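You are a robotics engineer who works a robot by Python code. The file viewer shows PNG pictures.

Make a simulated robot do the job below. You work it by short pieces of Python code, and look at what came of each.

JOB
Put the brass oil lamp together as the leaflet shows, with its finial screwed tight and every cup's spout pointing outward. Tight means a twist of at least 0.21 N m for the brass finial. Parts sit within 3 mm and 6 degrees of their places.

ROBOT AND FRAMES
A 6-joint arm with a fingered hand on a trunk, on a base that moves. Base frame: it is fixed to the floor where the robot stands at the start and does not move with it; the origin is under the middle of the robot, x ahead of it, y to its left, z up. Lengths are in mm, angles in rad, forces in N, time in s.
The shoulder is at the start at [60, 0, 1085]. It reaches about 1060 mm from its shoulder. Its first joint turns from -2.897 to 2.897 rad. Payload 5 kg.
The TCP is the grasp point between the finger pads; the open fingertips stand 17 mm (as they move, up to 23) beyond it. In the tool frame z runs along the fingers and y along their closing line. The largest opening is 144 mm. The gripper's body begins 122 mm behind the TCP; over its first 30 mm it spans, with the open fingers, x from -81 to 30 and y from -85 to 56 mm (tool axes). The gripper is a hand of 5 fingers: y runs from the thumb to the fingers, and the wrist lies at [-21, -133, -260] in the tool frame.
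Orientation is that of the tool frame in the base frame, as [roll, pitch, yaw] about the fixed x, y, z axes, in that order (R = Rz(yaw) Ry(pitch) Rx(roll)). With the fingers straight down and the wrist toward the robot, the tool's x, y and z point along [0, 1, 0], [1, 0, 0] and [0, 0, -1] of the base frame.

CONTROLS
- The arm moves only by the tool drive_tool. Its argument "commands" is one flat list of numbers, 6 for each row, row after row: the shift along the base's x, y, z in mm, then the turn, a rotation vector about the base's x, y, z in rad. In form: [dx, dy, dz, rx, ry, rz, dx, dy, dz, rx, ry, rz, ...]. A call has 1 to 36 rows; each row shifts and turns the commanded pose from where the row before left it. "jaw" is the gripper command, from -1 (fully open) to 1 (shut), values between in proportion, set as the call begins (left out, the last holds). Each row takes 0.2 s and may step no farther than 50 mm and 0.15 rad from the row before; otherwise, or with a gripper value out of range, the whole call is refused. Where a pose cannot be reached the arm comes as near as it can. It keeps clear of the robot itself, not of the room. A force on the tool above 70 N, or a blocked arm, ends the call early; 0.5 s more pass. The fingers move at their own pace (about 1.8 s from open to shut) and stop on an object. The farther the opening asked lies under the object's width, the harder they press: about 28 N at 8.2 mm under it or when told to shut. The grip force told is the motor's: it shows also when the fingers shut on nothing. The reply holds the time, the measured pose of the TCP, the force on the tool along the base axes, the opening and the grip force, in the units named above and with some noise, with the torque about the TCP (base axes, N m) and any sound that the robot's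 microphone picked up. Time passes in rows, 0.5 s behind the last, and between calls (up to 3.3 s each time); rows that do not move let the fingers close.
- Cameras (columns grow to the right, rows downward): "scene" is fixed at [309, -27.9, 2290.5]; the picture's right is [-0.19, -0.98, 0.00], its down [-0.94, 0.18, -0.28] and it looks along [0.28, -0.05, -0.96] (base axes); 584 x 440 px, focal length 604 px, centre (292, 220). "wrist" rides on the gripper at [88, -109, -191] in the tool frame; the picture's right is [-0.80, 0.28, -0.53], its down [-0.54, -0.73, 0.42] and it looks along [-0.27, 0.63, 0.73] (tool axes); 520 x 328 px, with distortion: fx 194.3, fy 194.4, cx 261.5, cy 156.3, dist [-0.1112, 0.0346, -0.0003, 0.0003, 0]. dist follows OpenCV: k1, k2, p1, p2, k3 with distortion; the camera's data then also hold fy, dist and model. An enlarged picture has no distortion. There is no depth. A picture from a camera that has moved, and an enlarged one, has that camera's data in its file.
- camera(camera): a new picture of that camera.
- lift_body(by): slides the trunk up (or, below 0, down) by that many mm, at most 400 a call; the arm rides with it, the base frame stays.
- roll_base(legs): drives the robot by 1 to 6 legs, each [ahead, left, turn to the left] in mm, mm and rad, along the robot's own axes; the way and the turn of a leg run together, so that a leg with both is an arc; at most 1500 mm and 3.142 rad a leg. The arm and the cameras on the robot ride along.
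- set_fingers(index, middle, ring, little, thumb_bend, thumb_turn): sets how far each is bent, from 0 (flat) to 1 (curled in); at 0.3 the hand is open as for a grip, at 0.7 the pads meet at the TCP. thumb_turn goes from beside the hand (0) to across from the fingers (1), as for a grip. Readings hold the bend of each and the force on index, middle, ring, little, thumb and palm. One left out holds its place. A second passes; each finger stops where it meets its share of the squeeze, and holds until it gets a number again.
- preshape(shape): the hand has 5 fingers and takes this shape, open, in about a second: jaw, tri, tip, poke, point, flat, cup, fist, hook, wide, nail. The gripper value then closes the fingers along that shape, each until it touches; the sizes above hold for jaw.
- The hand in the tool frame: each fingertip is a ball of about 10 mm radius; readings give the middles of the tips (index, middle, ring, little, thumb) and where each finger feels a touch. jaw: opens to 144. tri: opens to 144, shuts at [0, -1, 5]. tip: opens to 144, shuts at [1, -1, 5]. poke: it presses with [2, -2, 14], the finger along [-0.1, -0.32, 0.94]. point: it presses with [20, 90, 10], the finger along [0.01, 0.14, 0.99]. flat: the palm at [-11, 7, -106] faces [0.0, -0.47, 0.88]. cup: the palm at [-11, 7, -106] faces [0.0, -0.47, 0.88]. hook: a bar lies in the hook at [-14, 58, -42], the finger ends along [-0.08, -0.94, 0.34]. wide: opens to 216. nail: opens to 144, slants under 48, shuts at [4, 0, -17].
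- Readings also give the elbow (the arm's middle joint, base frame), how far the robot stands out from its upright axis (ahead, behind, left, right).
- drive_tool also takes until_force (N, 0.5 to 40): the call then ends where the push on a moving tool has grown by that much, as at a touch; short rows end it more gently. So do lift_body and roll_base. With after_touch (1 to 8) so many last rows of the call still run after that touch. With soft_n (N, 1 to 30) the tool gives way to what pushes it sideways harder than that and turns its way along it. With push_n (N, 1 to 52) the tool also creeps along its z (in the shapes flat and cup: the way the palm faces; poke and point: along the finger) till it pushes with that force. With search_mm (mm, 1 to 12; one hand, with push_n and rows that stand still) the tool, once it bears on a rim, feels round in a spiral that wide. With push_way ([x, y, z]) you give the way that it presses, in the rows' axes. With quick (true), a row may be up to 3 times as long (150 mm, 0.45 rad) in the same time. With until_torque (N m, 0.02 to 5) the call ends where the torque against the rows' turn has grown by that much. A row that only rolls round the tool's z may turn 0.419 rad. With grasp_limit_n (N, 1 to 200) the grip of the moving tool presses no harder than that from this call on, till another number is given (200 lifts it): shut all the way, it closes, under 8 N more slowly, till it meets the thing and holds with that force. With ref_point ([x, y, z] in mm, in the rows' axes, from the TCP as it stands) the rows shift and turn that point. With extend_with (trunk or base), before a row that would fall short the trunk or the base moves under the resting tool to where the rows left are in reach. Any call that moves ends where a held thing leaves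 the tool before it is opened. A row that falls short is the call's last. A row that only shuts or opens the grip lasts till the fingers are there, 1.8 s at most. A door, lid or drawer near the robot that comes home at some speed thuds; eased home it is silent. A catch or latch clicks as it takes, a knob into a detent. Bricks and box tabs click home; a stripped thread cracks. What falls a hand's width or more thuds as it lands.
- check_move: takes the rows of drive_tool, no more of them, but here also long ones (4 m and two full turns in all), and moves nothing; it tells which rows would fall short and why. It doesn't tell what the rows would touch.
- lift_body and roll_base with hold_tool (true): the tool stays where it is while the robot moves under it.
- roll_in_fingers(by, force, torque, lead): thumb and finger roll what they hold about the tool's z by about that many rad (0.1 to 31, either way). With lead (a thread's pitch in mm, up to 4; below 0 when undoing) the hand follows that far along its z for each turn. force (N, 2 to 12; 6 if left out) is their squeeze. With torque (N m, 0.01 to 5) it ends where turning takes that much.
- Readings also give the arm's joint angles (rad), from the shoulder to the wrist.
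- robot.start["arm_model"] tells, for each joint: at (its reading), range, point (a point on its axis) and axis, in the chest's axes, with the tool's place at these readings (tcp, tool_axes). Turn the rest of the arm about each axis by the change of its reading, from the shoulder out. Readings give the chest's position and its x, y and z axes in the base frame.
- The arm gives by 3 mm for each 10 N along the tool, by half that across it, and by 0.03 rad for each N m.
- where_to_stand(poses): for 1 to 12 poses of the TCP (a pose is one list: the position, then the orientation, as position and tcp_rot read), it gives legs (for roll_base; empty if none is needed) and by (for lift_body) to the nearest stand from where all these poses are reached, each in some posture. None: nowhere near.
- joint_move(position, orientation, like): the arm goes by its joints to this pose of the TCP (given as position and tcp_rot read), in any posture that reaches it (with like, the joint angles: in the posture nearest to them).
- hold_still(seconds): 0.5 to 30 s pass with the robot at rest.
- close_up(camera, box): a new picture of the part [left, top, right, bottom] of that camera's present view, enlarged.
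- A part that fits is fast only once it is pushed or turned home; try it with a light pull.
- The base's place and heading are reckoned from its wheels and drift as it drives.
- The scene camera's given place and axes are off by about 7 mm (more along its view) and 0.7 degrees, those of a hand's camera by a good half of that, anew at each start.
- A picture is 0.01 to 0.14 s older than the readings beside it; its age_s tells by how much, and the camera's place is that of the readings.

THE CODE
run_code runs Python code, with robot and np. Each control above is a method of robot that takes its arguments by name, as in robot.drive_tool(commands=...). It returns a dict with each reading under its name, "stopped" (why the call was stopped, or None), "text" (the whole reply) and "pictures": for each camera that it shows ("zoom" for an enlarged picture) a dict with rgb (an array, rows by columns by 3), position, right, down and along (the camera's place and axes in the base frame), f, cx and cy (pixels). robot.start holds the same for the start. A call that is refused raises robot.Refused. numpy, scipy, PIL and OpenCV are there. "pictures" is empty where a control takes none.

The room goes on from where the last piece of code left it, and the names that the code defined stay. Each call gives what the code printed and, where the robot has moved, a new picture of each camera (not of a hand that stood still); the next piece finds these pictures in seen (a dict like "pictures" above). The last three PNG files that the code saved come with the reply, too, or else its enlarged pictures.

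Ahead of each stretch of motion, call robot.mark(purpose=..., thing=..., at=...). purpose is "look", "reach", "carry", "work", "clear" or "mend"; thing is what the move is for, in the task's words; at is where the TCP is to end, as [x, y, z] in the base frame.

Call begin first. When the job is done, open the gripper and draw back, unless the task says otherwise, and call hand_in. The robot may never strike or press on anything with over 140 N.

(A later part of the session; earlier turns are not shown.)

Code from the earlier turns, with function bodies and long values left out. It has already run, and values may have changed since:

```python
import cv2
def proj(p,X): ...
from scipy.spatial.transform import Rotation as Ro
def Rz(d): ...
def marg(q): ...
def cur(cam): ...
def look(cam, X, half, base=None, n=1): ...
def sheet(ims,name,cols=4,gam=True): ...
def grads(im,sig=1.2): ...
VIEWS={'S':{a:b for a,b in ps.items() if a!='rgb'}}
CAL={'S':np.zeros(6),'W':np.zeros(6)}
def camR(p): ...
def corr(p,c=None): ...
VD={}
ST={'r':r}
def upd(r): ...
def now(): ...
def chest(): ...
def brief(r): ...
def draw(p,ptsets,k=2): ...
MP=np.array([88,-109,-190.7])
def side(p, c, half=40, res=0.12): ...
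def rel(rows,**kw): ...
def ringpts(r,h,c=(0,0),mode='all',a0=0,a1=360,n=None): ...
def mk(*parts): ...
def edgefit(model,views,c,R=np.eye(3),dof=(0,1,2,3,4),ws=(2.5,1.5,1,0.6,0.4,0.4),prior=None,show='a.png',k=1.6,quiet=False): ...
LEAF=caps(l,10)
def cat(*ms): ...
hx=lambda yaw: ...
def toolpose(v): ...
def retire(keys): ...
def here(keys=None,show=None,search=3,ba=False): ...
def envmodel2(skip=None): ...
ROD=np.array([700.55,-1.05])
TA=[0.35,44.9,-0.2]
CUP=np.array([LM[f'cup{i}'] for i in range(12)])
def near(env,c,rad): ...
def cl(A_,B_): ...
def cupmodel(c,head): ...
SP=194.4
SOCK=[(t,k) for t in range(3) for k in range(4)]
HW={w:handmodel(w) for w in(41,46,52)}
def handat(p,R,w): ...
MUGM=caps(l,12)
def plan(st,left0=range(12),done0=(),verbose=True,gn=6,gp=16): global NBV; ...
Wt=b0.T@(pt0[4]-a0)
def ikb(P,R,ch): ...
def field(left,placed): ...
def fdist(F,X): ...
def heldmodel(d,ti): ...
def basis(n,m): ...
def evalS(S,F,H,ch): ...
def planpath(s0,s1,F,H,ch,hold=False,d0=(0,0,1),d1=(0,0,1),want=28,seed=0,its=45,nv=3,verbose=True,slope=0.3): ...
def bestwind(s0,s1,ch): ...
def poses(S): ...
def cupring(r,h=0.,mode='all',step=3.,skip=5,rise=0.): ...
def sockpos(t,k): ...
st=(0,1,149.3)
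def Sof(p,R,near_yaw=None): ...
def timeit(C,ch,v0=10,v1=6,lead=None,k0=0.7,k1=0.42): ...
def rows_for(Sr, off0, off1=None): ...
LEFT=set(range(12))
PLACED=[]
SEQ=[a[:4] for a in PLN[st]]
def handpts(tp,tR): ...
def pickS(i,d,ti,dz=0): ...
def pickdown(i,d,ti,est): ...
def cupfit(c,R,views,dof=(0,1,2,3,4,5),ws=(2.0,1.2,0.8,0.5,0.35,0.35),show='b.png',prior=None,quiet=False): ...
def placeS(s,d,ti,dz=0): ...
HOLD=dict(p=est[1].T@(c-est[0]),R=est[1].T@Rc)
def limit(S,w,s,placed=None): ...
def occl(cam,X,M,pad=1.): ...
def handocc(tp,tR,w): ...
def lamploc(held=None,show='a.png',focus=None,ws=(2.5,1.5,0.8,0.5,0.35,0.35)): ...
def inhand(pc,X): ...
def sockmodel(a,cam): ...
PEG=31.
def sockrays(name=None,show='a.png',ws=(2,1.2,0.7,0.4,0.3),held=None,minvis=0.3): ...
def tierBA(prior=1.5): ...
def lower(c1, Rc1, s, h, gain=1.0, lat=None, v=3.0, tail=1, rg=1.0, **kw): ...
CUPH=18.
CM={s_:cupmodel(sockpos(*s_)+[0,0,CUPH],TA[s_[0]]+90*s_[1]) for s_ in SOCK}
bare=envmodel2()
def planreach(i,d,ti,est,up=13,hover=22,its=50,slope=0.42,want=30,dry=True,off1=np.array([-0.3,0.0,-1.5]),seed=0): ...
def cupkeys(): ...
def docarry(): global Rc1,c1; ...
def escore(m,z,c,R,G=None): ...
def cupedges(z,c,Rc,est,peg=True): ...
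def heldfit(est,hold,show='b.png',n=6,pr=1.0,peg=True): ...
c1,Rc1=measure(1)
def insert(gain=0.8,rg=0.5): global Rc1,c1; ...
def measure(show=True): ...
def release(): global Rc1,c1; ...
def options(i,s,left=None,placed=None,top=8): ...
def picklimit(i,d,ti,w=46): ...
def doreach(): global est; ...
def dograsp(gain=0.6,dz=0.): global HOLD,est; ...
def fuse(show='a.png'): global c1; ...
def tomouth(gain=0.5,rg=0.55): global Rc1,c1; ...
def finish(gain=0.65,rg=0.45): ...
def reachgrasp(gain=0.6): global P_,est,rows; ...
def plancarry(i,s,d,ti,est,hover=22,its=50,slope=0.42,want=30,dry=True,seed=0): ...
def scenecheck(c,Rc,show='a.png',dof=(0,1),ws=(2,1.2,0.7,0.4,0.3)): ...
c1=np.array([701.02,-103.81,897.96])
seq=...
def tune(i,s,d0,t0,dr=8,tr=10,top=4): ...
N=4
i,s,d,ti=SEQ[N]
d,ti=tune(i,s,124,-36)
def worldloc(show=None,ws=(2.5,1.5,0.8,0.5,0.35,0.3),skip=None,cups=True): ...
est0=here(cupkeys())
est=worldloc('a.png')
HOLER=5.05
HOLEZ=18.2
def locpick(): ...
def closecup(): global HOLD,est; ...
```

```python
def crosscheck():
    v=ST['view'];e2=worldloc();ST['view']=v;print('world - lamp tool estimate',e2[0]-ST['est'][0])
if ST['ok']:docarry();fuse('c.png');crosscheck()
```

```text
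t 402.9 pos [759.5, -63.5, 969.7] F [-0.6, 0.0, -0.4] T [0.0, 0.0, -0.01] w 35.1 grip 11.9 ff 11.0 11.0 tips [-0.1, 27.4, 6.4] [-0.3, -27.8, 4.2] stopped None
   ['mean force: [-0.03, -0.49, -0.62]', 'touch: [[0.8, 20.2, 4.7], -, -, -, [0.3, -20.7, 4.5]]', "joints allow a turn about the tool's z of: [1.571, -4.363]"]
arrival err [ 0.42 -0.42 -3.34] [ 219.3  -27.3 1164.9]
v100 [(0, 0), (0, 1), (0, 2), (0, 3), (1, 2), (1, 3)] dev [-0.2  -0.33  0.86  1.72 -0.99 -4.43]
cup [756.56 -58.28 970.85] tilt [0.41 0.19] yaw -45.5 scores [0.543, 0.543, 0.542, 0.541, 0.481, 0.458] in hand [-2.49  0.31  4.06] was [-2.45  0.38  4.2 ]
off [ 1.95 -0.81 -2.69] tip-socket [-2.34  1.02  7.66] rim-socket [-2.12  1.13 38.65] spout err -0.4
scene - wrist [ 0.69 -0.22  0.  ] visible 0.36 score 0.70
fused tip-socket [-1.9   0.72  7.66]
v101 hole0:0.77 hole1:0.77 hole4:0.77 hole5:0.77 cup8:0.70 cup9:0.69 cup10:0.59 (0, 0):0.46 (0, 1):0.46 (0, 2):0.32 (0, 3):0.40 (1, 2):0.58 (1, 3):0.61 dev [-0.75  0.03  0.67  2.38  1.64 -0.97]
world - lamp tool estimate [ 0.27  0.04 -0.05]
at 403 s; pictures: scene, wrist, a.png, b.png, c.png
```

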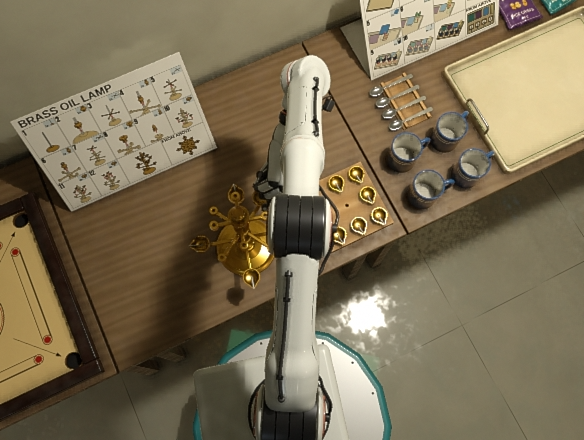

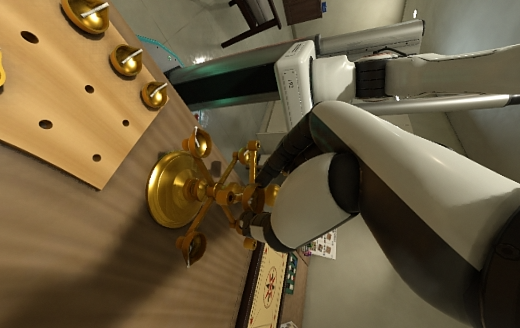

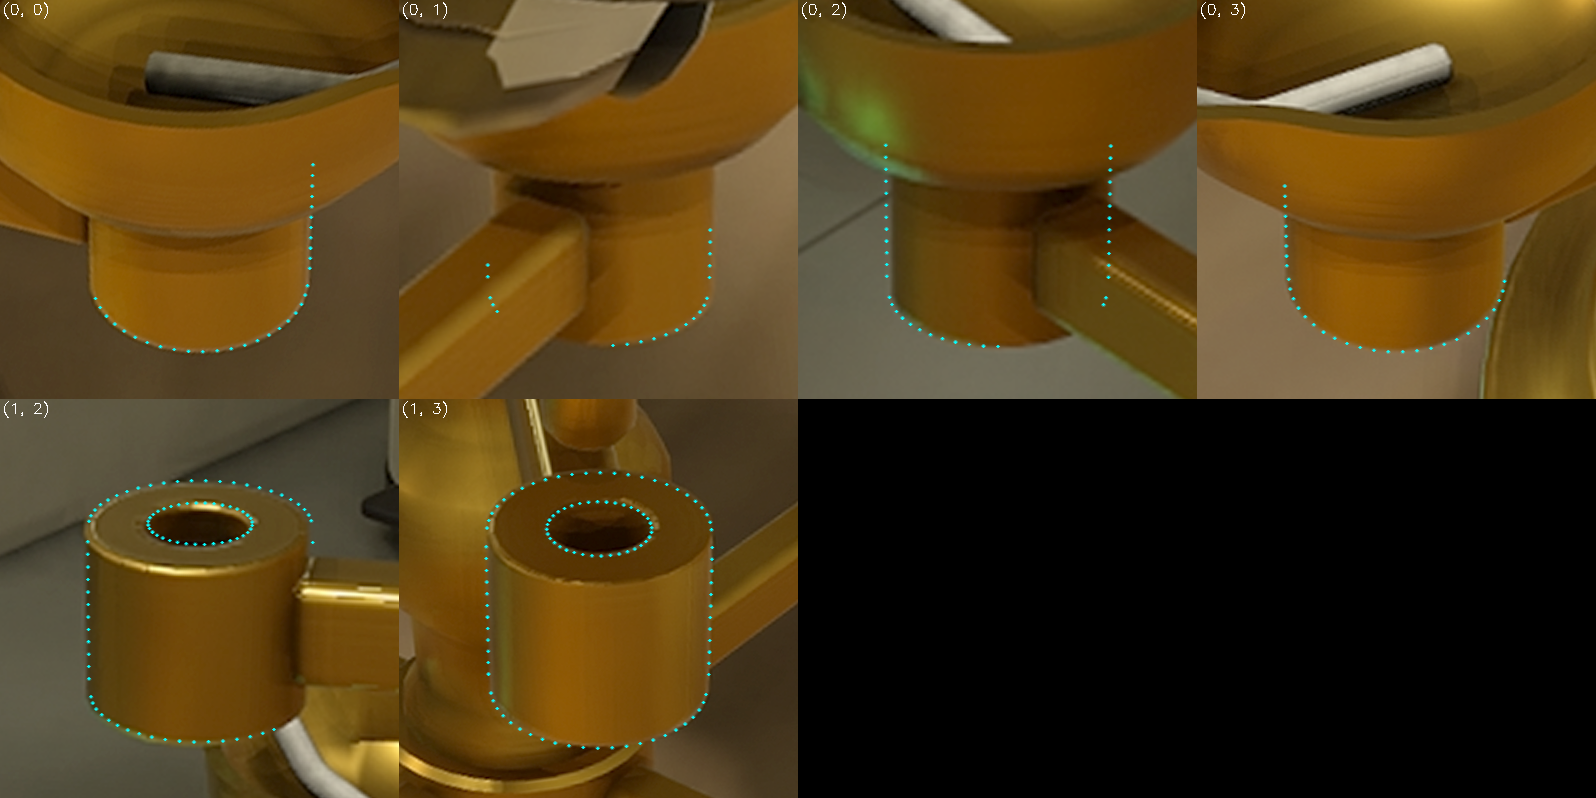

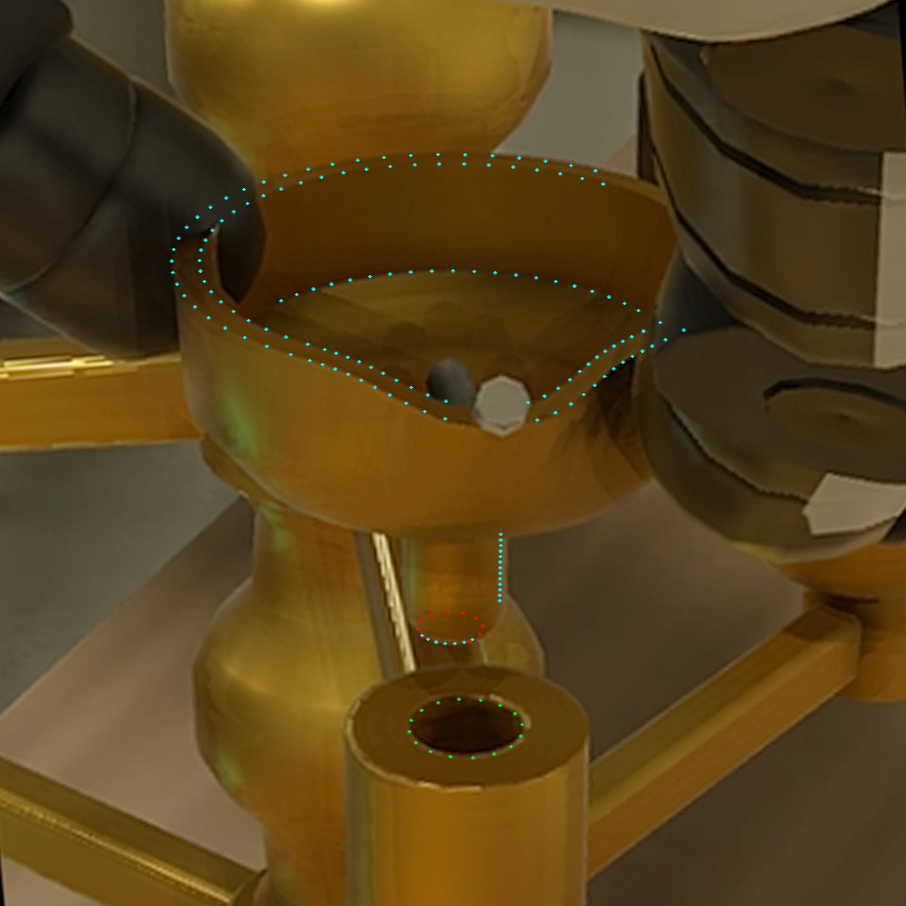

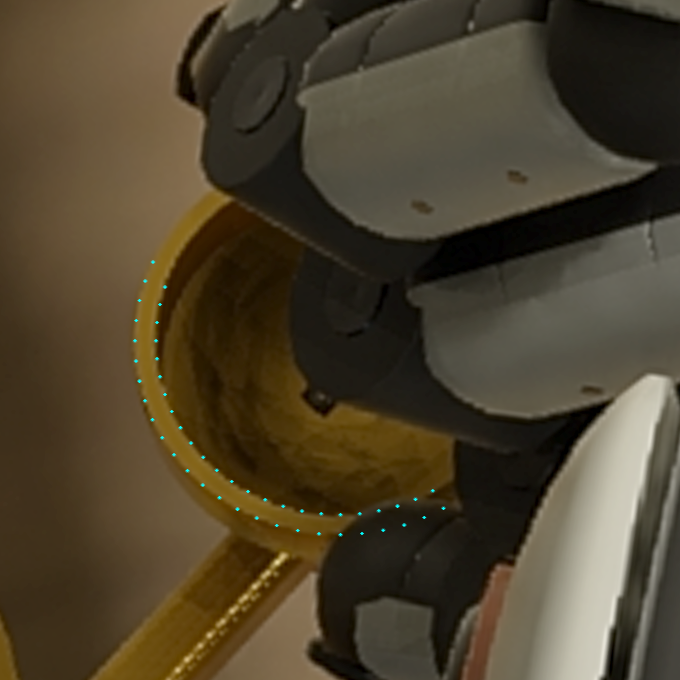

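```python
def tiperr():return np.linalg.norm((c1-PEG*Rc1[:,2]-sockpos(*s))[:2])
tomouth(0.6)
if not ST['r']['stopped'] and tiperr()<1.3:print(finish())
```

```text
t 403.8 pos [761.3, -63.6, 966.2] F [0.2, 0.5, -0.3] T [-0.03, 0.04, -0.01] w 35.1 grip 12.0 ff 11.1 11.0 tips [-0.1, 27.4, 6.4] [-0.3, -27.8, 4.2] stopped None
   ['touch: [[0.1, 20.1, 5.1], -, -, -, [-0.2, -19.9, 3.8]]', "joints allow a turn about the tool's z of: [1.571, -4.363]"]
v102 [(0, 0), (0, 2), (0, 3), (1, 2), (1, 3)] dev [ 0.28  0.45 -0.08 -0.18  1.21 -3.42]
cup [758.39 -58.41 966.26] tilt [-0.03  0.03] yaw -45.0 scores [0.547, 0.547, 0.547, 0.546, 0.475, 0.463] in hand [-2.59  0.31  3.98] was [-2.47  0.34  4.13]
off [ 1.88 -0.77 -1.48] tip-socket [-0.27  0.98  3.06] rim-socket [-0.29  1.   34.06] spout err 0.2
scene - wrist [ 0.62 -0.07  0.  ] visible 0.36 score 0.68
fused tip-socket [0.1  0.8  3.06]
t 405.9 pos [761.0, -65.7, 950.0] F [0.1, 0.3, 0.2] T [0.01, 0.02, 0.03] w 34.8 grip 11.9 ff 11.2 11.4 tips [-0.6, 26.8, 5.2] [-0.3, -27.8, 4.2] stopped stopped in row 6: the force on the tool changed by as much as was asked; the commanded pose now lies on the row's line, as far along as the tool got
   ['touch: [[-0.8, 20.1, 4.8], -, -, -, [-0.1, -20.0, 4.3]]', "joints allow a turn about the tool's z of: [1.571, -2.269]", "stopped in row 6: the force on the tool changed by as much as was asked; the commanded pose now lies on the row's line, as far along as the tool got"]
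v103 [(0, 0), (0, 2), (0, 3), (1, 2), (1, 3)] dev [ 0.92  1.42  0.84  1.65 -2.68 -2.91]
cup [758.34 -59.68 950.09] tilt [-0.6  -0.01] yaw -44.7 scores [0.547, 0.547, 0.546, 0.496, 0.495, 0.482] in hand [-2.84  0.22  3.83] was [-2.53  0.33  4.06]
off [ 1.72 -1.48 -1.25] tip-socket [ -0.02  -0.27 -13.11] rim-socket [-0.34 -0.28 17.89] spout err 0.5
t 407.6 pos [761.0, -65.6, 949.9] F [-0.3, 0.0, 0.2] T [-0.02, -0.01, 0.03] w 46.1 grip 0.0 ff 0.0 0.0 tips [0.8, 32.7, 5.7] [-0.3, -33.6, 3.6] stopped None
   ['mean force: [0.33, -0.08, 0.46]', "joints allow a turn about the tool's z of: [1.571, -2.269]"]
v104 [(0, 0), (0, 2), (0, 3), (1, 2), (1, 3)] dev [ 0.7   1.44  0.87  1.57 -2.02 -3.1 ]
cup [758.29 -59.51 950.01] tilt [-0.23  0.03] yaw -44.9 scores [0.639, 0.639, 0.639, 0.639, 0.617, 0.59] in hand [-2.95  0.19  3.77] was [-2.69  0.27  3.94]
off [ 1.8  -1.5  -1.15] tip-socket [ -0.27  -0.12 -13.19] rim-socket [-0.4  -0.11 17.81] spout err 0.2
True
at 408 s; pictures: scene, wrist, a.png, b.png
```

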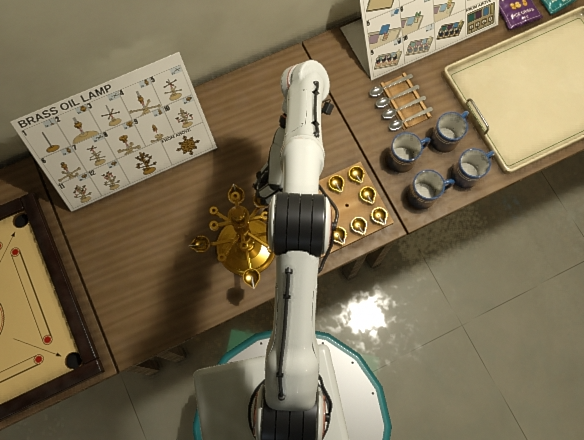

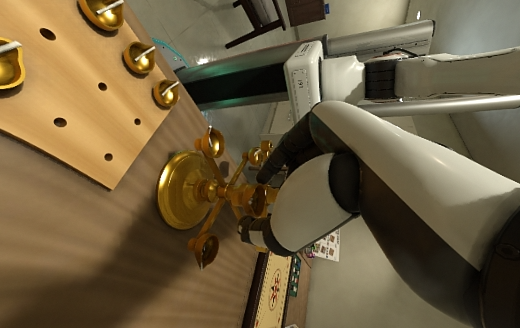

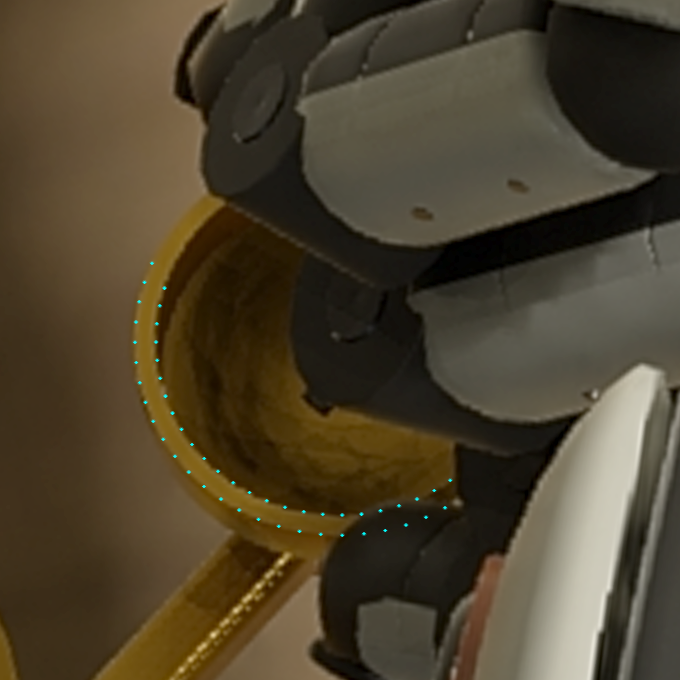

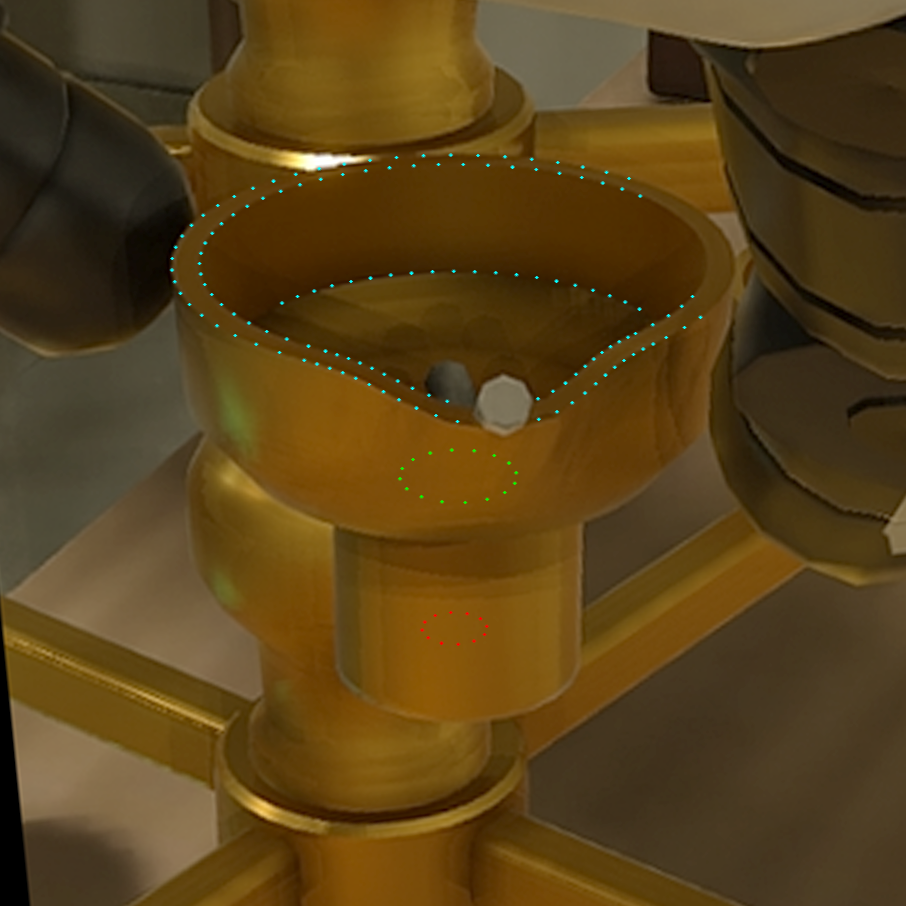

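```python
seq=plan(st,LEFT,PLACED);SEQ[5:]=[a[:4] for a in seq]
tune(2,(1,0),124,-40);tune(7,(1,2),85,-40);tune(7,(1,1),-90,10,dr=12);tune(7,(1,0),80,-40,dr=16);
```

```text
(0, 1, 149.3) cost 5.59
  cup 2 (1, 0) d 128 tilt -50 nb 5 kc 74 pc 12 m 0.52 0.31 [0.75 0.86 2.05 1.57 1.13 2.01] [-0.35  1.04  1.07 -1.54  2.56  0.52]
  cup 3 (1, 1) d -90 tilt 10 nb 30 kc 23 pc 18 m 0.36 0.42 [ 0.38  0.76  1.92 -1.9   0.51  2.53] [-0.5   0.39  2.01 -0.81  1.65  2.58]
  cup 7 (1, 2) d 90 tilt -40 nb 14 kc 25 pc 21 m 0.65 0.40 [0.91 1.07 1.39 0.36 1.59 2.36] [0.6  0.38 2.17 0.2  1.63 2.19]
  cup 10 (2, 2) d -52 tilt 10 nb 7 kc 33 pc 11 m 0.34 0.47 [ 0.28  0.67  2.12 -1.47  0.85  2.66] [-0.41  0.17  2.1  -0.96  1.75  2.35]
  cup 9 (2, 0) d 60 tilt -20 nb 5 kc 73 pc 12 m 0.54 0.70 [ 0.68  0.91  1.6  -0.1   1.58  2.46] [-0.36  0.34  1.87 -1.19  1.51  1.22]
  cup 8 (2, 3) d 80 tilt -40 nb 30 kc 31 pc 23 m 0.59 0.41 [0.85 0.82 1.98 0.44 1.36 2.14] [ 0.27  0.64  1.51 -0.73  2.45  1.5 ]
  cup 11 (2, 1) d -80 tilt -10 nb 30 kc 22 pc 18 m 0.62 0.42 [ 0.4   0.73  1.95 -1.47  0.82  1.92] [-0.06  0.45  1.67 -0.38  2.02  2.58]
2 (1, 0) [(0.92, 128, -47, 5.2, 63.0, 12.0, 0.53, 0.44), (0.896, 128, -50, 5.0, 59.5, 13.0, 0.51, 0.32), (0.882, 130, -50, 6.0, 59.1, 11.5, 0.49, 0.27), (0.882, 126, -40, 4.9, 71.1, 11.5, 0.6, 0.67)]
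7 (1, 2) [(1.301, 93, -37, 17.6, 26.3, 18.6, 0.55, 0.37), (1.297, 91, -43, 12.4, 24.5, 24.9, 0.72, 0.37), (1.291, 91, -47, 10.1, 24.6, 27.9, 0.8, 0.37), (1.289, 91, -40, 14.5, 24.3, 22.0, 0.64, 0.38)]
7 (1, 1) [(1.005, -90, 7, 25.3, 37.8, 13.1, 0.38, 0.49), (0.995, -84, 10, 21.5, 40.3, 13.0, 0.31, 0.38), (0.978, -87, 10, 21.9, 39.5, 15.5, 0.27, 0.4), (0.926, -87, 7, 24.3, 39.0, 12.0, 0.41, 0.47)]
7 (1, 0) [(1.564, 96, -50, 9.3, 29.7, 28.3, 0.85, 0.88), (1.549, 96, -47, 11.8, 29.4, 25.9, 0.77, 0.95), (1.531, 96, -43, 14.4, 29.0, 23.1, 0.69, 1.01), (1.522, 96, -40, 16.9, 28.9, 20.3, 0.61, 0.96)]
at 408 s; pictures: none, as the robot has not moved
```

```python
def planreach(i,d,ti,est,up=13,hover=22,its=50,slope=0.42,want=30,off1=np.array([0.,0.0,-1.2]),seed=0):
    sa=Sof(*est);a=sa.copy();a[2]+=up;b=bestwind(a,pickS(i,d,ti,hover),chest());F=field(LEFT,PLACED);H=HW[46]
    C=planpath(a,b,F,H,chest(),False,its=its,slope=slope,want=want,seed=seed)
    Sr=timeit(C,chest(),v0=4,v1=4,lead=sa,k0=0.7,k1=0.45);ST['Sr']=Sr
    rows,P_,Rr=rows_for(Sr,now()[0]-est[0],off1);ev=evalS(Sr,F,H,chest());c=ev[0];print('clear',np.round(c).astype(int).tolist(),'margin %.2f dq %.2f'%(ev[1].min(),np.abs(np.diff(ev[6],axis=0)).max()))
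    t=robot.check_move(commands=[float(x) for x in rows[:36].ravel()])['text'];print(len(rows),'rows',t.split('\n')[0][:300])
    ST['ok']='every row is in reach' in t and c[4:-3].min()>17 and c[:4].min()>0.5 and ev[1].min()>0.15
    return rows,P_
N=5;i,s,d,ti=2,(1,0),128,-46
rows,P_=planreach(i,d,ti,ST['est'])
if ST['ok']:reachgrasp(0.65)
```

```text
J 21.0 rows 18.8 viol 0.1 minmarg 0.33 zmax 989 c [6, 15, 25, 35, 35, 35, 35, 35, 35, 35, 35, 35, 35, 27, 16]
clear [3, 3, 9, 20, 35, 35, 35, 35, 35, 35, 35, 35, 35, 35, 35, 35, 35, 35, 35, 32, 24, 19, 16, 13] margin 0.34 dq 0.16
23 rows every row is in reach
t 412.6 pos [811.4, -263.7, 814.8] F [-0.5, 0.6, -0.5] T [-0.03, 0.01, -0.02] w 46.1 grip 0.1 ff 0.1 0.1 tips [0.8, 32.7, 5.7] [-0.3, -33.6, 3.6] stopped None
   ["joints allow a turn about the tool's z of: [1.92, -1.571]"]
arrival err [-1.73  0.1  -1.34]
v105 hole0:0.77 hole1:0.66 cup2:0.75 cup3:0.73 hole4:0.66 hole5:0.69 hole6:0.60 cup7:0.74 cup8:0.69 cup9:0.65 cup10:0.73 cup11:0.45 (0, 0):0.40 (0, 3):0.29 (1, 3):0.73 dev [ 1.44  0.04  0.4   2.77 -0.58  0.62]
off [-0.76 -0.45 -3.24] S-pick [-0.97  0.57 22.7   0.07  0.11]
t 414.3 pos [814.0, -262.5, 794.8] F [-0.4, 0.9, 0.5] T [-0.04, 0.02, 0.03] w 46.1 grip 0.2 ff 0.0 0.0 tips [0.8, 32.7, 5.7] [-0.3, -33.6, 3.6] stopped None
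   ["joints allow a turn about the tool's z of: [1.92, -1.571]"]
   err [1.97 1.55 2.7 ] [-2.33 -0.21 -7.36] q [0.73 0.84 2.04 1.55 1.06 2.14]
v106 hole0:0.77 hole1:0.62 cup3:0.70 hole4:0.65 hole5:0.55 hole6:0.54 cup7:0.73 cup8:0.58 cup9:0.66 cup10:0.74 (0, 0):0.45 (1, 3):0.61 dev [0.23 0.83 0.58 1.86 1.3  0.13]
at [ 1.25  0.48  0.39 -0.4   0.02]
t 416.3 pos [814.0, -262.7, 794.9] F [-0.8, -0.4, -0.5] T [0.0, -0.01, 0.02] w 35.5 grip 11.9 ff 10.9 11.2 tips [1.5, 27.3, 4.7] [-0.2, -28.7, 3.6] stopped None
   ['mean force: [-0.11, -0.27, 0.11]', 'touch: [[-0.1, 19.8, 4.8], -, -, -, [-0.2, -20.2, 3.9]]', "joints allow a turn about the tool's z of: [1.92, -1.571]"]
v107 hole0:0.77 hole1:0.66 cup3:0.70 hole4:0.67 hole5:0.57 hole6:0.49 cup7:0.73 cup8:0.56 cup9:0.67 cup10:0.73 (0, 0):0.44 (1, 3):0.65 dev [0.61 0.83 1.04 1.51 1.07 0.2 ]
cup [ 816.2  -264.32  794.57] tilt [0.09 0.06] yaw -165.4 scores [0.671, 0.671, 0.67, 0.67, 0.67, 0.665] in hand [-0.09 -0.4   2.11] was [-0.52 -1.24  2.42]
moved [-0.13  0.99 -0.08]
J 410.6 rows 34.5 viol 30.2 minmarg 0.27 zmax 1062 c [6, 35, 35, 35, 35, 35, 35, 35, 35, 35, 35, 35, 18, 0, 1]
clear [-13, -8, 1, 19, 35, 35, 35, 35, 35, 35, 35, 35, 35, 35, 35, 35, 35, 35, 35, 35, 35, 35, 35, 35, 35, 35, 35, 35, 35, 13, 1, 0, -1, 0, -6, -7, 0, 6, 5]
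38 rows every row is in reach
at 416 s; pictures: scene, wrist, b.png
```

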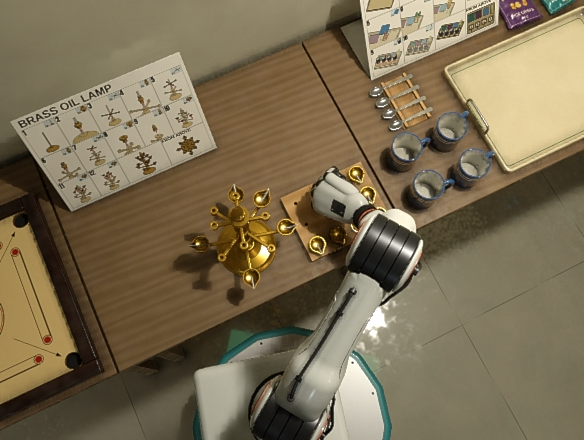

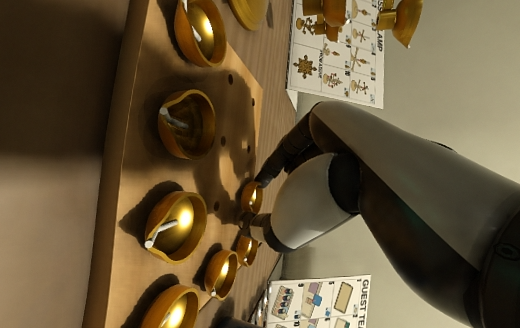

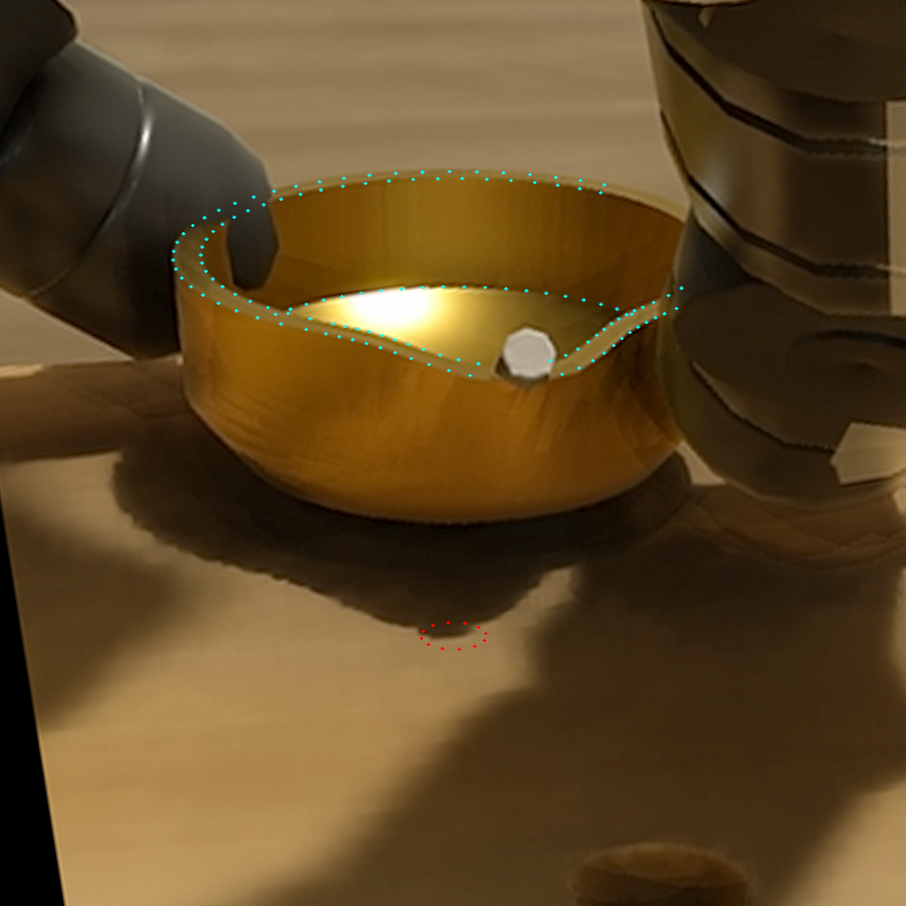

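```python
b=placeS(s,d,ti,22);p,R=poses(b);H=handat(p,R,41)
print(b,'leaf',cl(H,LEAF),'lamp',cl(H,(bare[0][bare[0][:,0]<880],bare[1][bare[0][:,0]<880])),'cam',p+R@MP,'wrist',p+R@Wt)
print(bestwind(pickS(i,d,ti,19),b,chest()))
def planpath(s0,s1,F,H,ch,hold=False,d0=(0,0,1),d1=(0,0,1),want=28,seed=0,its=45,nv=3,verbose=True,slope=0.3,starts=2,ncand=500):
    s0=np.array(s0,float);s1=np.array(s1,float);rs=np.random.RandomState(seed);n=nv+4;B=basis(n,48)
    d0=np.r_[np.array(d0,float)/np.linalg.norm(d0),0,0];d1=np.r_[np.array(d1,float)/np.linalg.norm(d1),0,0]
    def ctrl(x):
        V=x[:,2:].reshape(len(x),nv,5).copy()
        if hold:V[...,4]=s0[4]
        o=np.ones((len(x),1));l=np.clip(x[:,:2],12,120)
        return np.concatenate([(o*s0)[:,None],(s0+l[:,:1]*d0)[:,None],V,(s1+l[:,1:]*d1)[:,None],(o*s1)[:,None]],1)
    def cost(x,full=False):
        S=B@ctrl(x);c,m,dt,dp,da,body,Q=evalS(S,F,H,ch);L=np.c_[np.zeros(len(x)),np.cumsum(dp+150*da,1)]
        req=np.minimum(want,np.minimum(c[:,:1]-1+slope*L,c[:,-1:]-1+slope*(L[:,-1:]-L)));mr=np.minimum(0.3,np.minimum(m[:,0],m[:,-1])-0.02)[:,None]
        v=np.maximum(0,req-c);acc=np.diff(S*[1,1,1,3,3],2,axis=1)
        J=dt.sum(1)+0.25*v.max(1)**2+0.03*(v**2).sum(1)+300*(np.maximum(0,mr-m)**2).sum(1)+0.01*(np.maximum(0,-body)**2).sum(1)+dp.sum(1)/150+0.003*(acc**2).sum((1,2))+2*np.maximum(0,dt-1.2).sum(1)
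        return (J,S,c,m,dt,v,Q) if full else J
    u=np.linspace(0,1,nv+2)[1:-1,None];cand=[];out=np.r_[(s1[:2]-ROD),0]/np.linalg.norm(s1[:2]-ROD);out0=np.r_[(s0[:2]-ROD),0]/np.linalg.norm(s0[:2]-ROD)
    for k in range(ncand):
        V=s0+(s1-s0)*u;V[:,3]=s0[3]+(s1[3]-s0[3])*u[:,0]**np.exp(rs.uniform(-0.9,0.7));V[:,:3]+=np.r_[rs.uniform(-170,170,2),rs.uniform(0,280)]*np.sin(np.pi*u)**0.5
        if k%2:
            if np.linalg.norm(s1[:2]-ROD)<120:V[-1,:3]=s1[:3]+out*rs.uniform(20,90)+[0,0,rs.uniform(10,50)];V[-1,3]=s1[3]+(s0[3]-s1[3])*rs.uniform(0,0.15)
            if np.linalg.norm(s0[:2]-ROD)<120:V[0,:3]=s0[:3]+out0*rs.uniform(20,90)+[0,0,rs.uniform(20,60)];V[0,3]=s0[3]+(s1[3]-s0[3])*rs.uniform(0,0.15)
        cand.append(np.r_[25,20,V.ravel()])
    cand=np.array(cand);J=np.concatenate([cost(cand[k:k+100]) for k in range(0,len(cand),100)]);best=None
    for x0 in cand[np.argsort(J)[:starts]]:
        sg=np.r_[8,8,np.tile([30,30,30,12,7],nv)];C=np.diag(sg**2.);mu=x0.copy();bx=x0;bj=cost(x0[None])[0]
        for it in range(its):
            X=rs.multivariate_normal(mu,C,48);Jx=cost(X);o=np.argsort(Jx)[:12];w=np.log(12.5)-np.log(np.arange(1,13));w/=w.sum()
            D=X[o]-mu;mu=w@X[o];C=0.8*C+0.21*(D.T*w)@D
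            if Jx[o[0]]<bj:bj,bx=Jx[o[0]],X[o[0]]
        if best is None or bj<best[0]:best=(bj,bx)
    J,S,c,m,dt,v,Q=cost(best[1][None],True);ST['viol']=v.max()
    if verbose:print('J %.1f rows %.1f viol %.1f minmarg %.2f zmax %.0f'%(J[0],dt.sum(),v.max(),m.min(),S[0,:,2].max()))
    return ctrl(best[1][None])[0]
def plancarry(i,s,d,ti,est,hover=22,its=50,slope=0.42,want=30,seed=0,**kw):
    LEFT.discard(i);sa=Sof(*est,SP-d);a=sa.copy();a[2]+=19;b=placeS(s,d,ti,hover)
    p,R=poses(b);Rc=R@HOLD['R'];b[3]-=(np.degrees(np.arctan2(Rc[1,0],Rc[0,0]))-TA[s[0]]-90*s[1]+180)%360-180
    p,R=poses(b);b[:3]+=sockpos(*s)+[0,0,CUPH+hover]-(p+R@HOLD['p'])
    b=bestwind(a,b,chest());F=field(LEFT,PLACED);H=cat(HW[41],heldmodel(d,ti))
    C=planpath(a,b,F,H,chest(),True,its=its,slope=slope,want=want,seed=seed,**kw)
    Sr=timeit(C,chest(),v0=3,v1=4,lead=sa,k0=0.75,k1=0.4);off=now()[0]-est[0];ST['Sr']=Sr
    rows,P_,Rr=rows_for(Sr,off);ev=evalS(Sr,F,H,chest());c=ev[0];print('clear',np.round(c).astype(int).tolist(),'margin %.2f dq %.2f'%(ev[1].min(),np.abs(np.diff(ev[6],axis=0)).max()))
    t=robot.check_move(commands=[float(x) for x in rows[:36].ravel()])['text'];print(len(rows),'rows',t.split('\n')[0][:300])
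    ST['ok']='every row is in reach' in t and ST['viol']<4 and ev[1].min()>0.15 and c[-4:].min()>1
    return rows,P_
rows,P_=plancarry(i,s,d,ti,est,nv=4,its=60,starts=3);print(ST['ok']);print(np.round(ST['Sr'][::3]))
```

```text
[758.98  56.56 969.2  -83.15 -46.  ] leaf 111.5435169646911 lamp 11.780436082201376 cam [ 946.18  190.51 1039.18] wrist [ 917.06  214.88 1165.39]
[758.98  56.56 969.2  276.85 -46.  ]
J 37.6 rows 33.5 viol 0.0 minmarg 0.30 zmax 973
clear [-13, -8, 1, 15, 27, 35, 35, 34, 32, 32, 31, 33, 34, 34, 34, 35, 35, 35, 35, 35, 35, 35, 35, 35, 35, 35, 35, 35, 32, 30, 32, 33, 29, 22, 14, 10, 8, 5] margin 0.30 dq 0.17
37 rows every row is in reach
True
[[ 818. -265.  792.   66.  -46.]
 [ 814. -262.  820.   68.  -46.]
 [ 778. -235.  853.   86.  -46.]
 [ 749. -214.  872.  108.  -46.]
 [ 731. -202.  879.  131.  -46.]
 [ 723. -198.  879.  154.  -46.]
 [ 719. -196.  874.  177.  -46.]
 [ 721. -194.  867.  201.  -46.]
 [ 738. -178.  868.  225.  -46.]
 [ 781. -132.  887.  248.  -46.]
 [ 826.  -47.  929.  271.  -46.]
 [ 785.   35.  969.  277.  -46.]
 [ 760.   55.  973.  276.  -46.]]
at 416 s; pictures: scene, wrist
```

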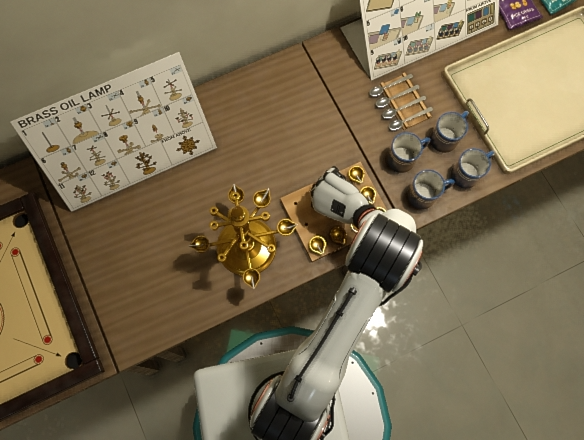

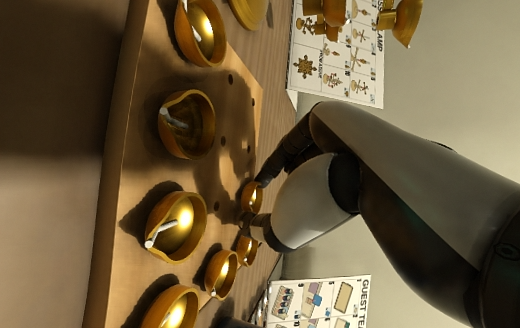

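```python
def runrows(rows,tail=0,dry=False,**kw):
    if tail:rows=np.vstack([rows,np.zeros((tail,6))])
    cuts=[0,len(rows)] if len(rows)<=36 else [0,min(36,len(rows)-tail-3),len(rows)]
    for a,b in zip(cuts[:-1],cuts[1:]):
        r=upd(robot.drive_tool(commands=[float(x) for x in rows[a:b].ravel()],**kw))
        if r['stopped']:break
    brief(r);return r
docarry();fuse('c.png');crosscheck()
```

```text
t 425.3 pos [759.1, 55.4, 972.3] F [0.0, -0.1, -1.2] T [0.01, -0.04, -0.01] w 35.2 grip 11.8 ff 11.1 11.1 tips [1.5, 27.3, 4.7] [0.1, -28.0, 3.8] stopped None
   ['mean force: [-0.1, 0.49, -0.59]', 'touch: [[0.1, 20.3, 5.7], -, -, -, [-0.5, -20.5, 3.5]]', "joints allow a turn about the tool's z of: [0.175, -3.316]"]
arrival err [-0.59 -1.62 -0.23] [ 218.5  -26.5 1165.8]
v108 [(0, 0), (0, 1), (0, 2), (0, 3), (1, 0), (1, 3)] dev [ 0.32  0.91 -0.28  4.28  1.76  0.04]
cup [756.33  56.19 972.36] tilt [0.11 0.57] yaw 44.9 scores [0.628, 0.628, 0.627, 0.627, 0.626, 0.552] in hand [-0.1  -0.31  1.95] was [-0.09 -0.4   2.11]
off [ 1.28 -0.68 -1.34] tip-socket [-2.72 -0.68  9.16] rim-socket [-2.66 -0.37 40.16] spout err 0.1
scene - wrist [0.21 0.15 0.  ] visible 0.82 score 0.62
fused tip-socket [-2.54 -0.55  9.16]
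v109 hole0:0.77 hole1:0.77 hole2:0.77 cup3:0.71 hole4:0.77 hole5:0.77 hole6:0.77 cup7:0.71 cup8:0.72 cup9:0.71 cup10:0.74 cup11:0.75 (0, 0):0.44 (0, 1):0.58 (0, 2):0.37 (0, 3):0.19 (1, 0):0.61 (1, 3):0.45 dev [ 0.59  0.37 -0.31  1.75  1.57  2.53]
world - lamp tool estimate [0.05 0.11 0.15]
at 425 s; pictures: scene, wrist, a.png, b.png, c.png
```

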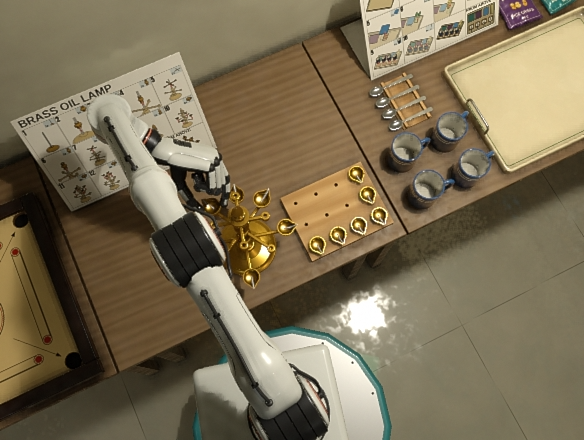

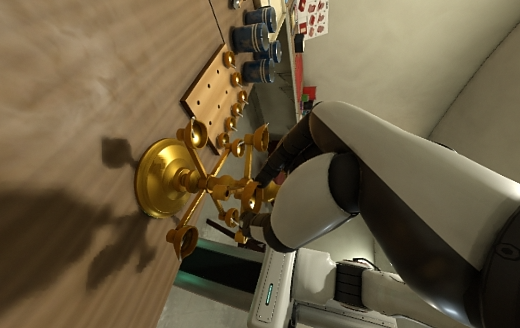

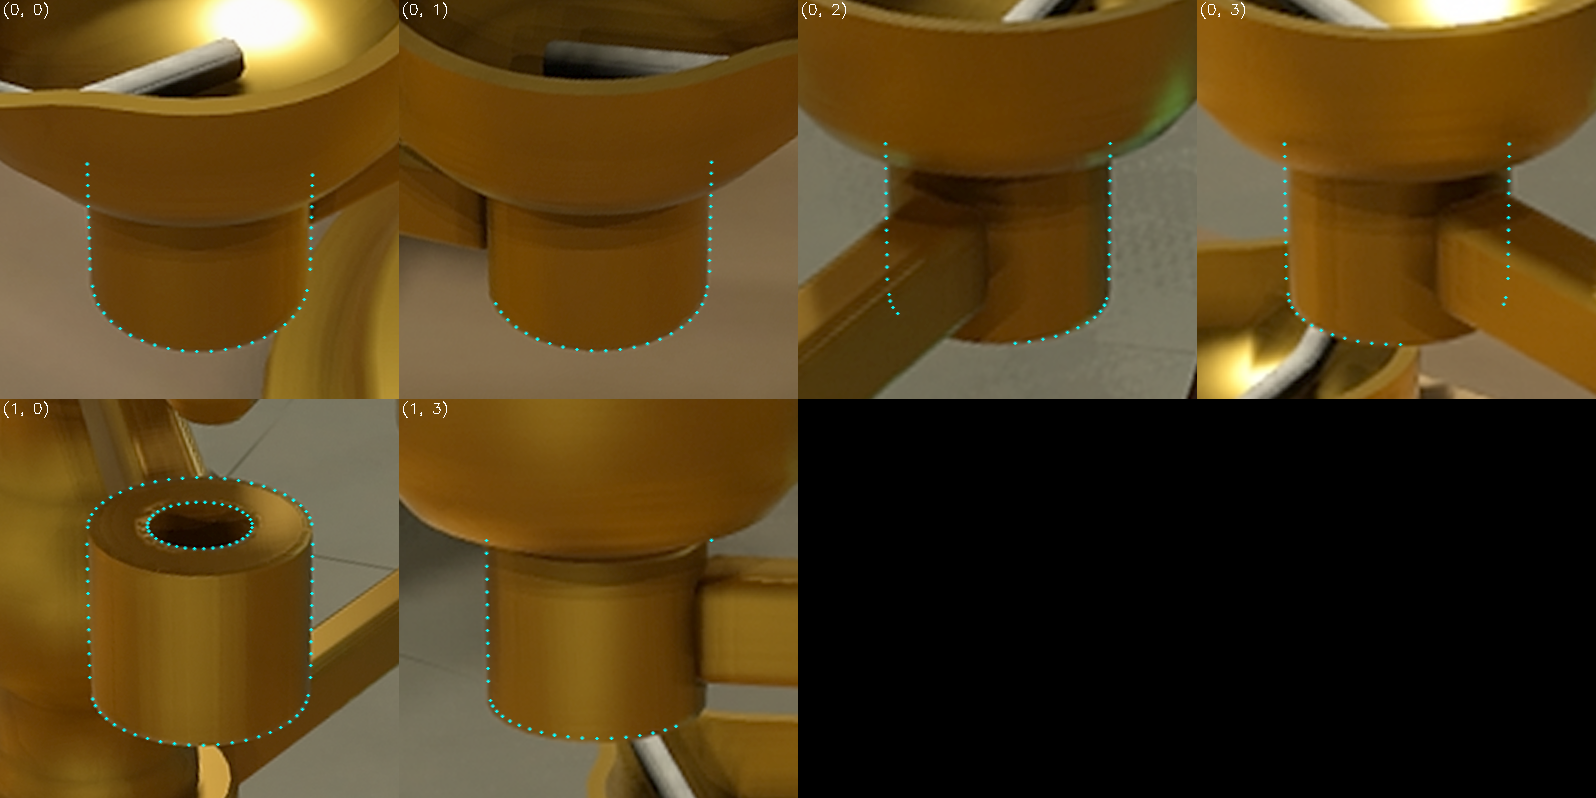

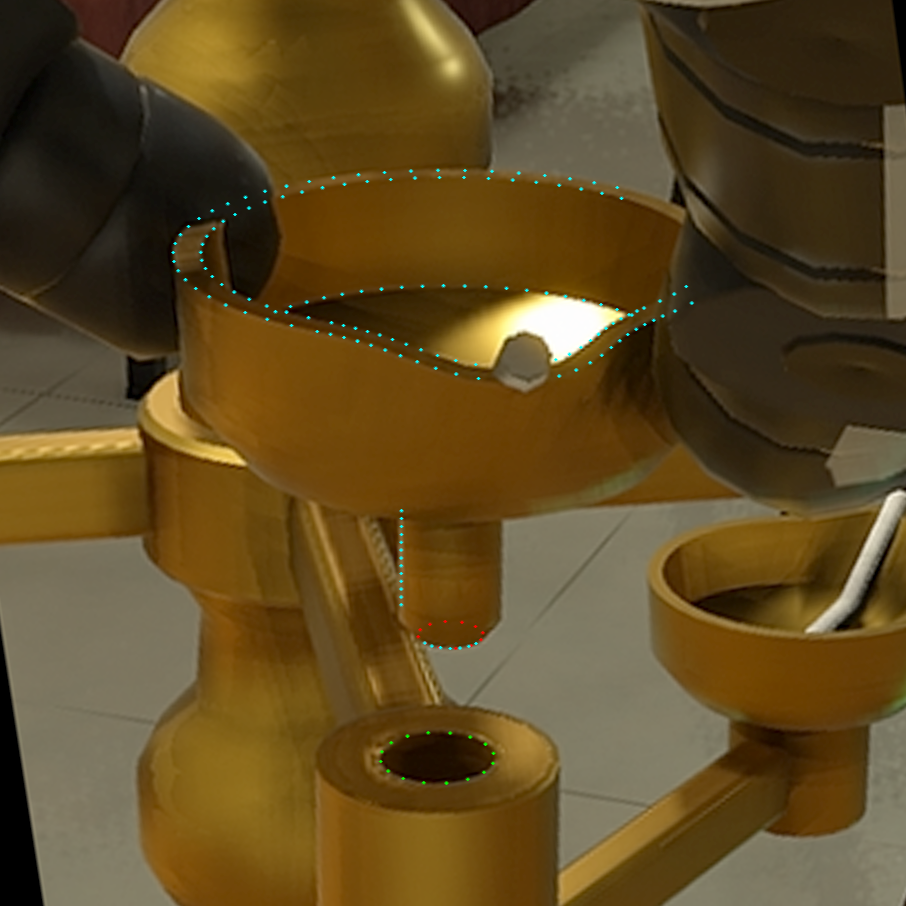

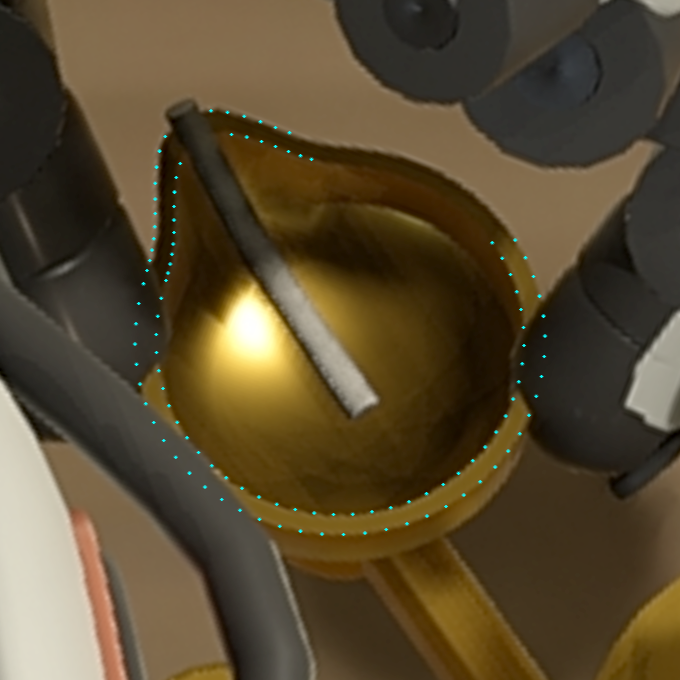

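```python
tomouth(0.65)
if not ST['r']['stopped'] and tiperr()<1.4:print(finish())
```

```text
t 426.4 pos [761.1, 56.5, 966.8] F [-0.3, -0.2, -1.4] T [-0.03, 0.01, 0.01] w 35.2 grip 12.0 ff 10.9 11.0 tips [1.5, 27.3, 4.7] [0.1, -28.0, 3.8] stopped None
   ['touch: [[-0.3, 20.6, 5.2], -, -, -, [0.3, -19.7, 4.5]]', "joints allow a turn about the tool's z of: [0.175, -3.316]"]
v110 [(0, 0), (0, 1), (0, 2), (0, 3), (1, 0), (1, 3)] dev [ 0.48  1.9   0.82  2.42  0.41 -1.58]
cup [758.53  55.94 966.13] tilt [0.14 0.1 ] yaw 44.7 scores [0.635, 0.634, 0.634, 0.634, 0.632, 0.631] in hand [-0.08 -0.43  1.79] was [-0.1  -0.36  2.03]
off [ 1.19  0.8  -0.52] tip-socket [-0.53 -0.67  2.93] rim-socket [-0.46 -0.62 33.93] spout err -0.1
scene - wrist [-0.09  0.1   0.  ] visible 0.83 score 0.61
fused tip-socket [-0.57 -0.64  2.93]
t 428.4 pos [761.1, 57.8, 950.4] F [0.6, -0.3, 1.5] T [-0.03, -0.02, -0.01] w 35.2 grip 12.4 ff 11.5 11.0 tips [0.1, 27.1, 5.1] [0.1, -28.0, 3.8] stopped stopped in row 6: the force on the tool changed by as much as was asked; the commanded pose now lies on the row's line, as far along as the tool got
   ['touch: [[0.3, 20.3, 5.7], -, -, -, [0.1, -20.1, 4.8]]', "joints allow a turn about the tool's z of: [0.175, -3.316]", "stopped in row 6: the force on the tool changed by as much as was asked; the commanded pose now lies on the row's line, as far along as the tool got"]
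v111 [(0, 0), (0, 1), (0, 2), (0, 3), (1, 0), (1, 3)] dev [ 0.71  2.22  0.46  3.76  2.02 -0.63]
cup [757.69  57.62 950.3 ] tilt [-0.19  0.02] yaw 45.0 scores [0.634, 0.633, 0.633, 0.632, 0.632, 0.52] in hand [-0.42 -0.23  1.65] was [-0.09 -0.39  1.91]
off [ 1.91  0.21 -0.75] tip-socket [ -1.19   1.05 -12.9 ] rim-socket [-1.29  1.06 18.1 ] spout err 0.2
t 430.1 pos [759.0, 57.2, 949.9] F [-0.3, 0.1, 0.1] T [0.02, -0.02, 0.01] w 46.5 grip 0.1 ff 0.1 0.0 tips [-0.8, 33.1, 5.7] [0.0, -34.6, 3.7] stopped None
   ['mean force: [0.27, 0.06, 0.14]', "joints allow a turn about the tool's z of: [0.175, -3.316]"]
v112 [(0, 0), (0, 1), (0, 2), (0, 3), (1, 0), (1, 3)] dev [ 0.55  1.01  0.61  4.89 -0.08 -2.02]
cup [757.48  57.09 950.38] tilt [-0.12 -0.02] yaw 44.6 scores [0.697, 0.697, 0.696, 0.696, 0.696, 0.695] in hand [-0.2  -0.38  1.68] was [-0.25 -0.31  1.78]
off [ 0.14  0.31 -1.5 ] tip-socket [ -1.44   0.54 -12.82] rim-socket [-1.5   0.53 18.18] spout err -0.2
True
at 430 s; pictures: scene, wrist, a.png, b.png
```

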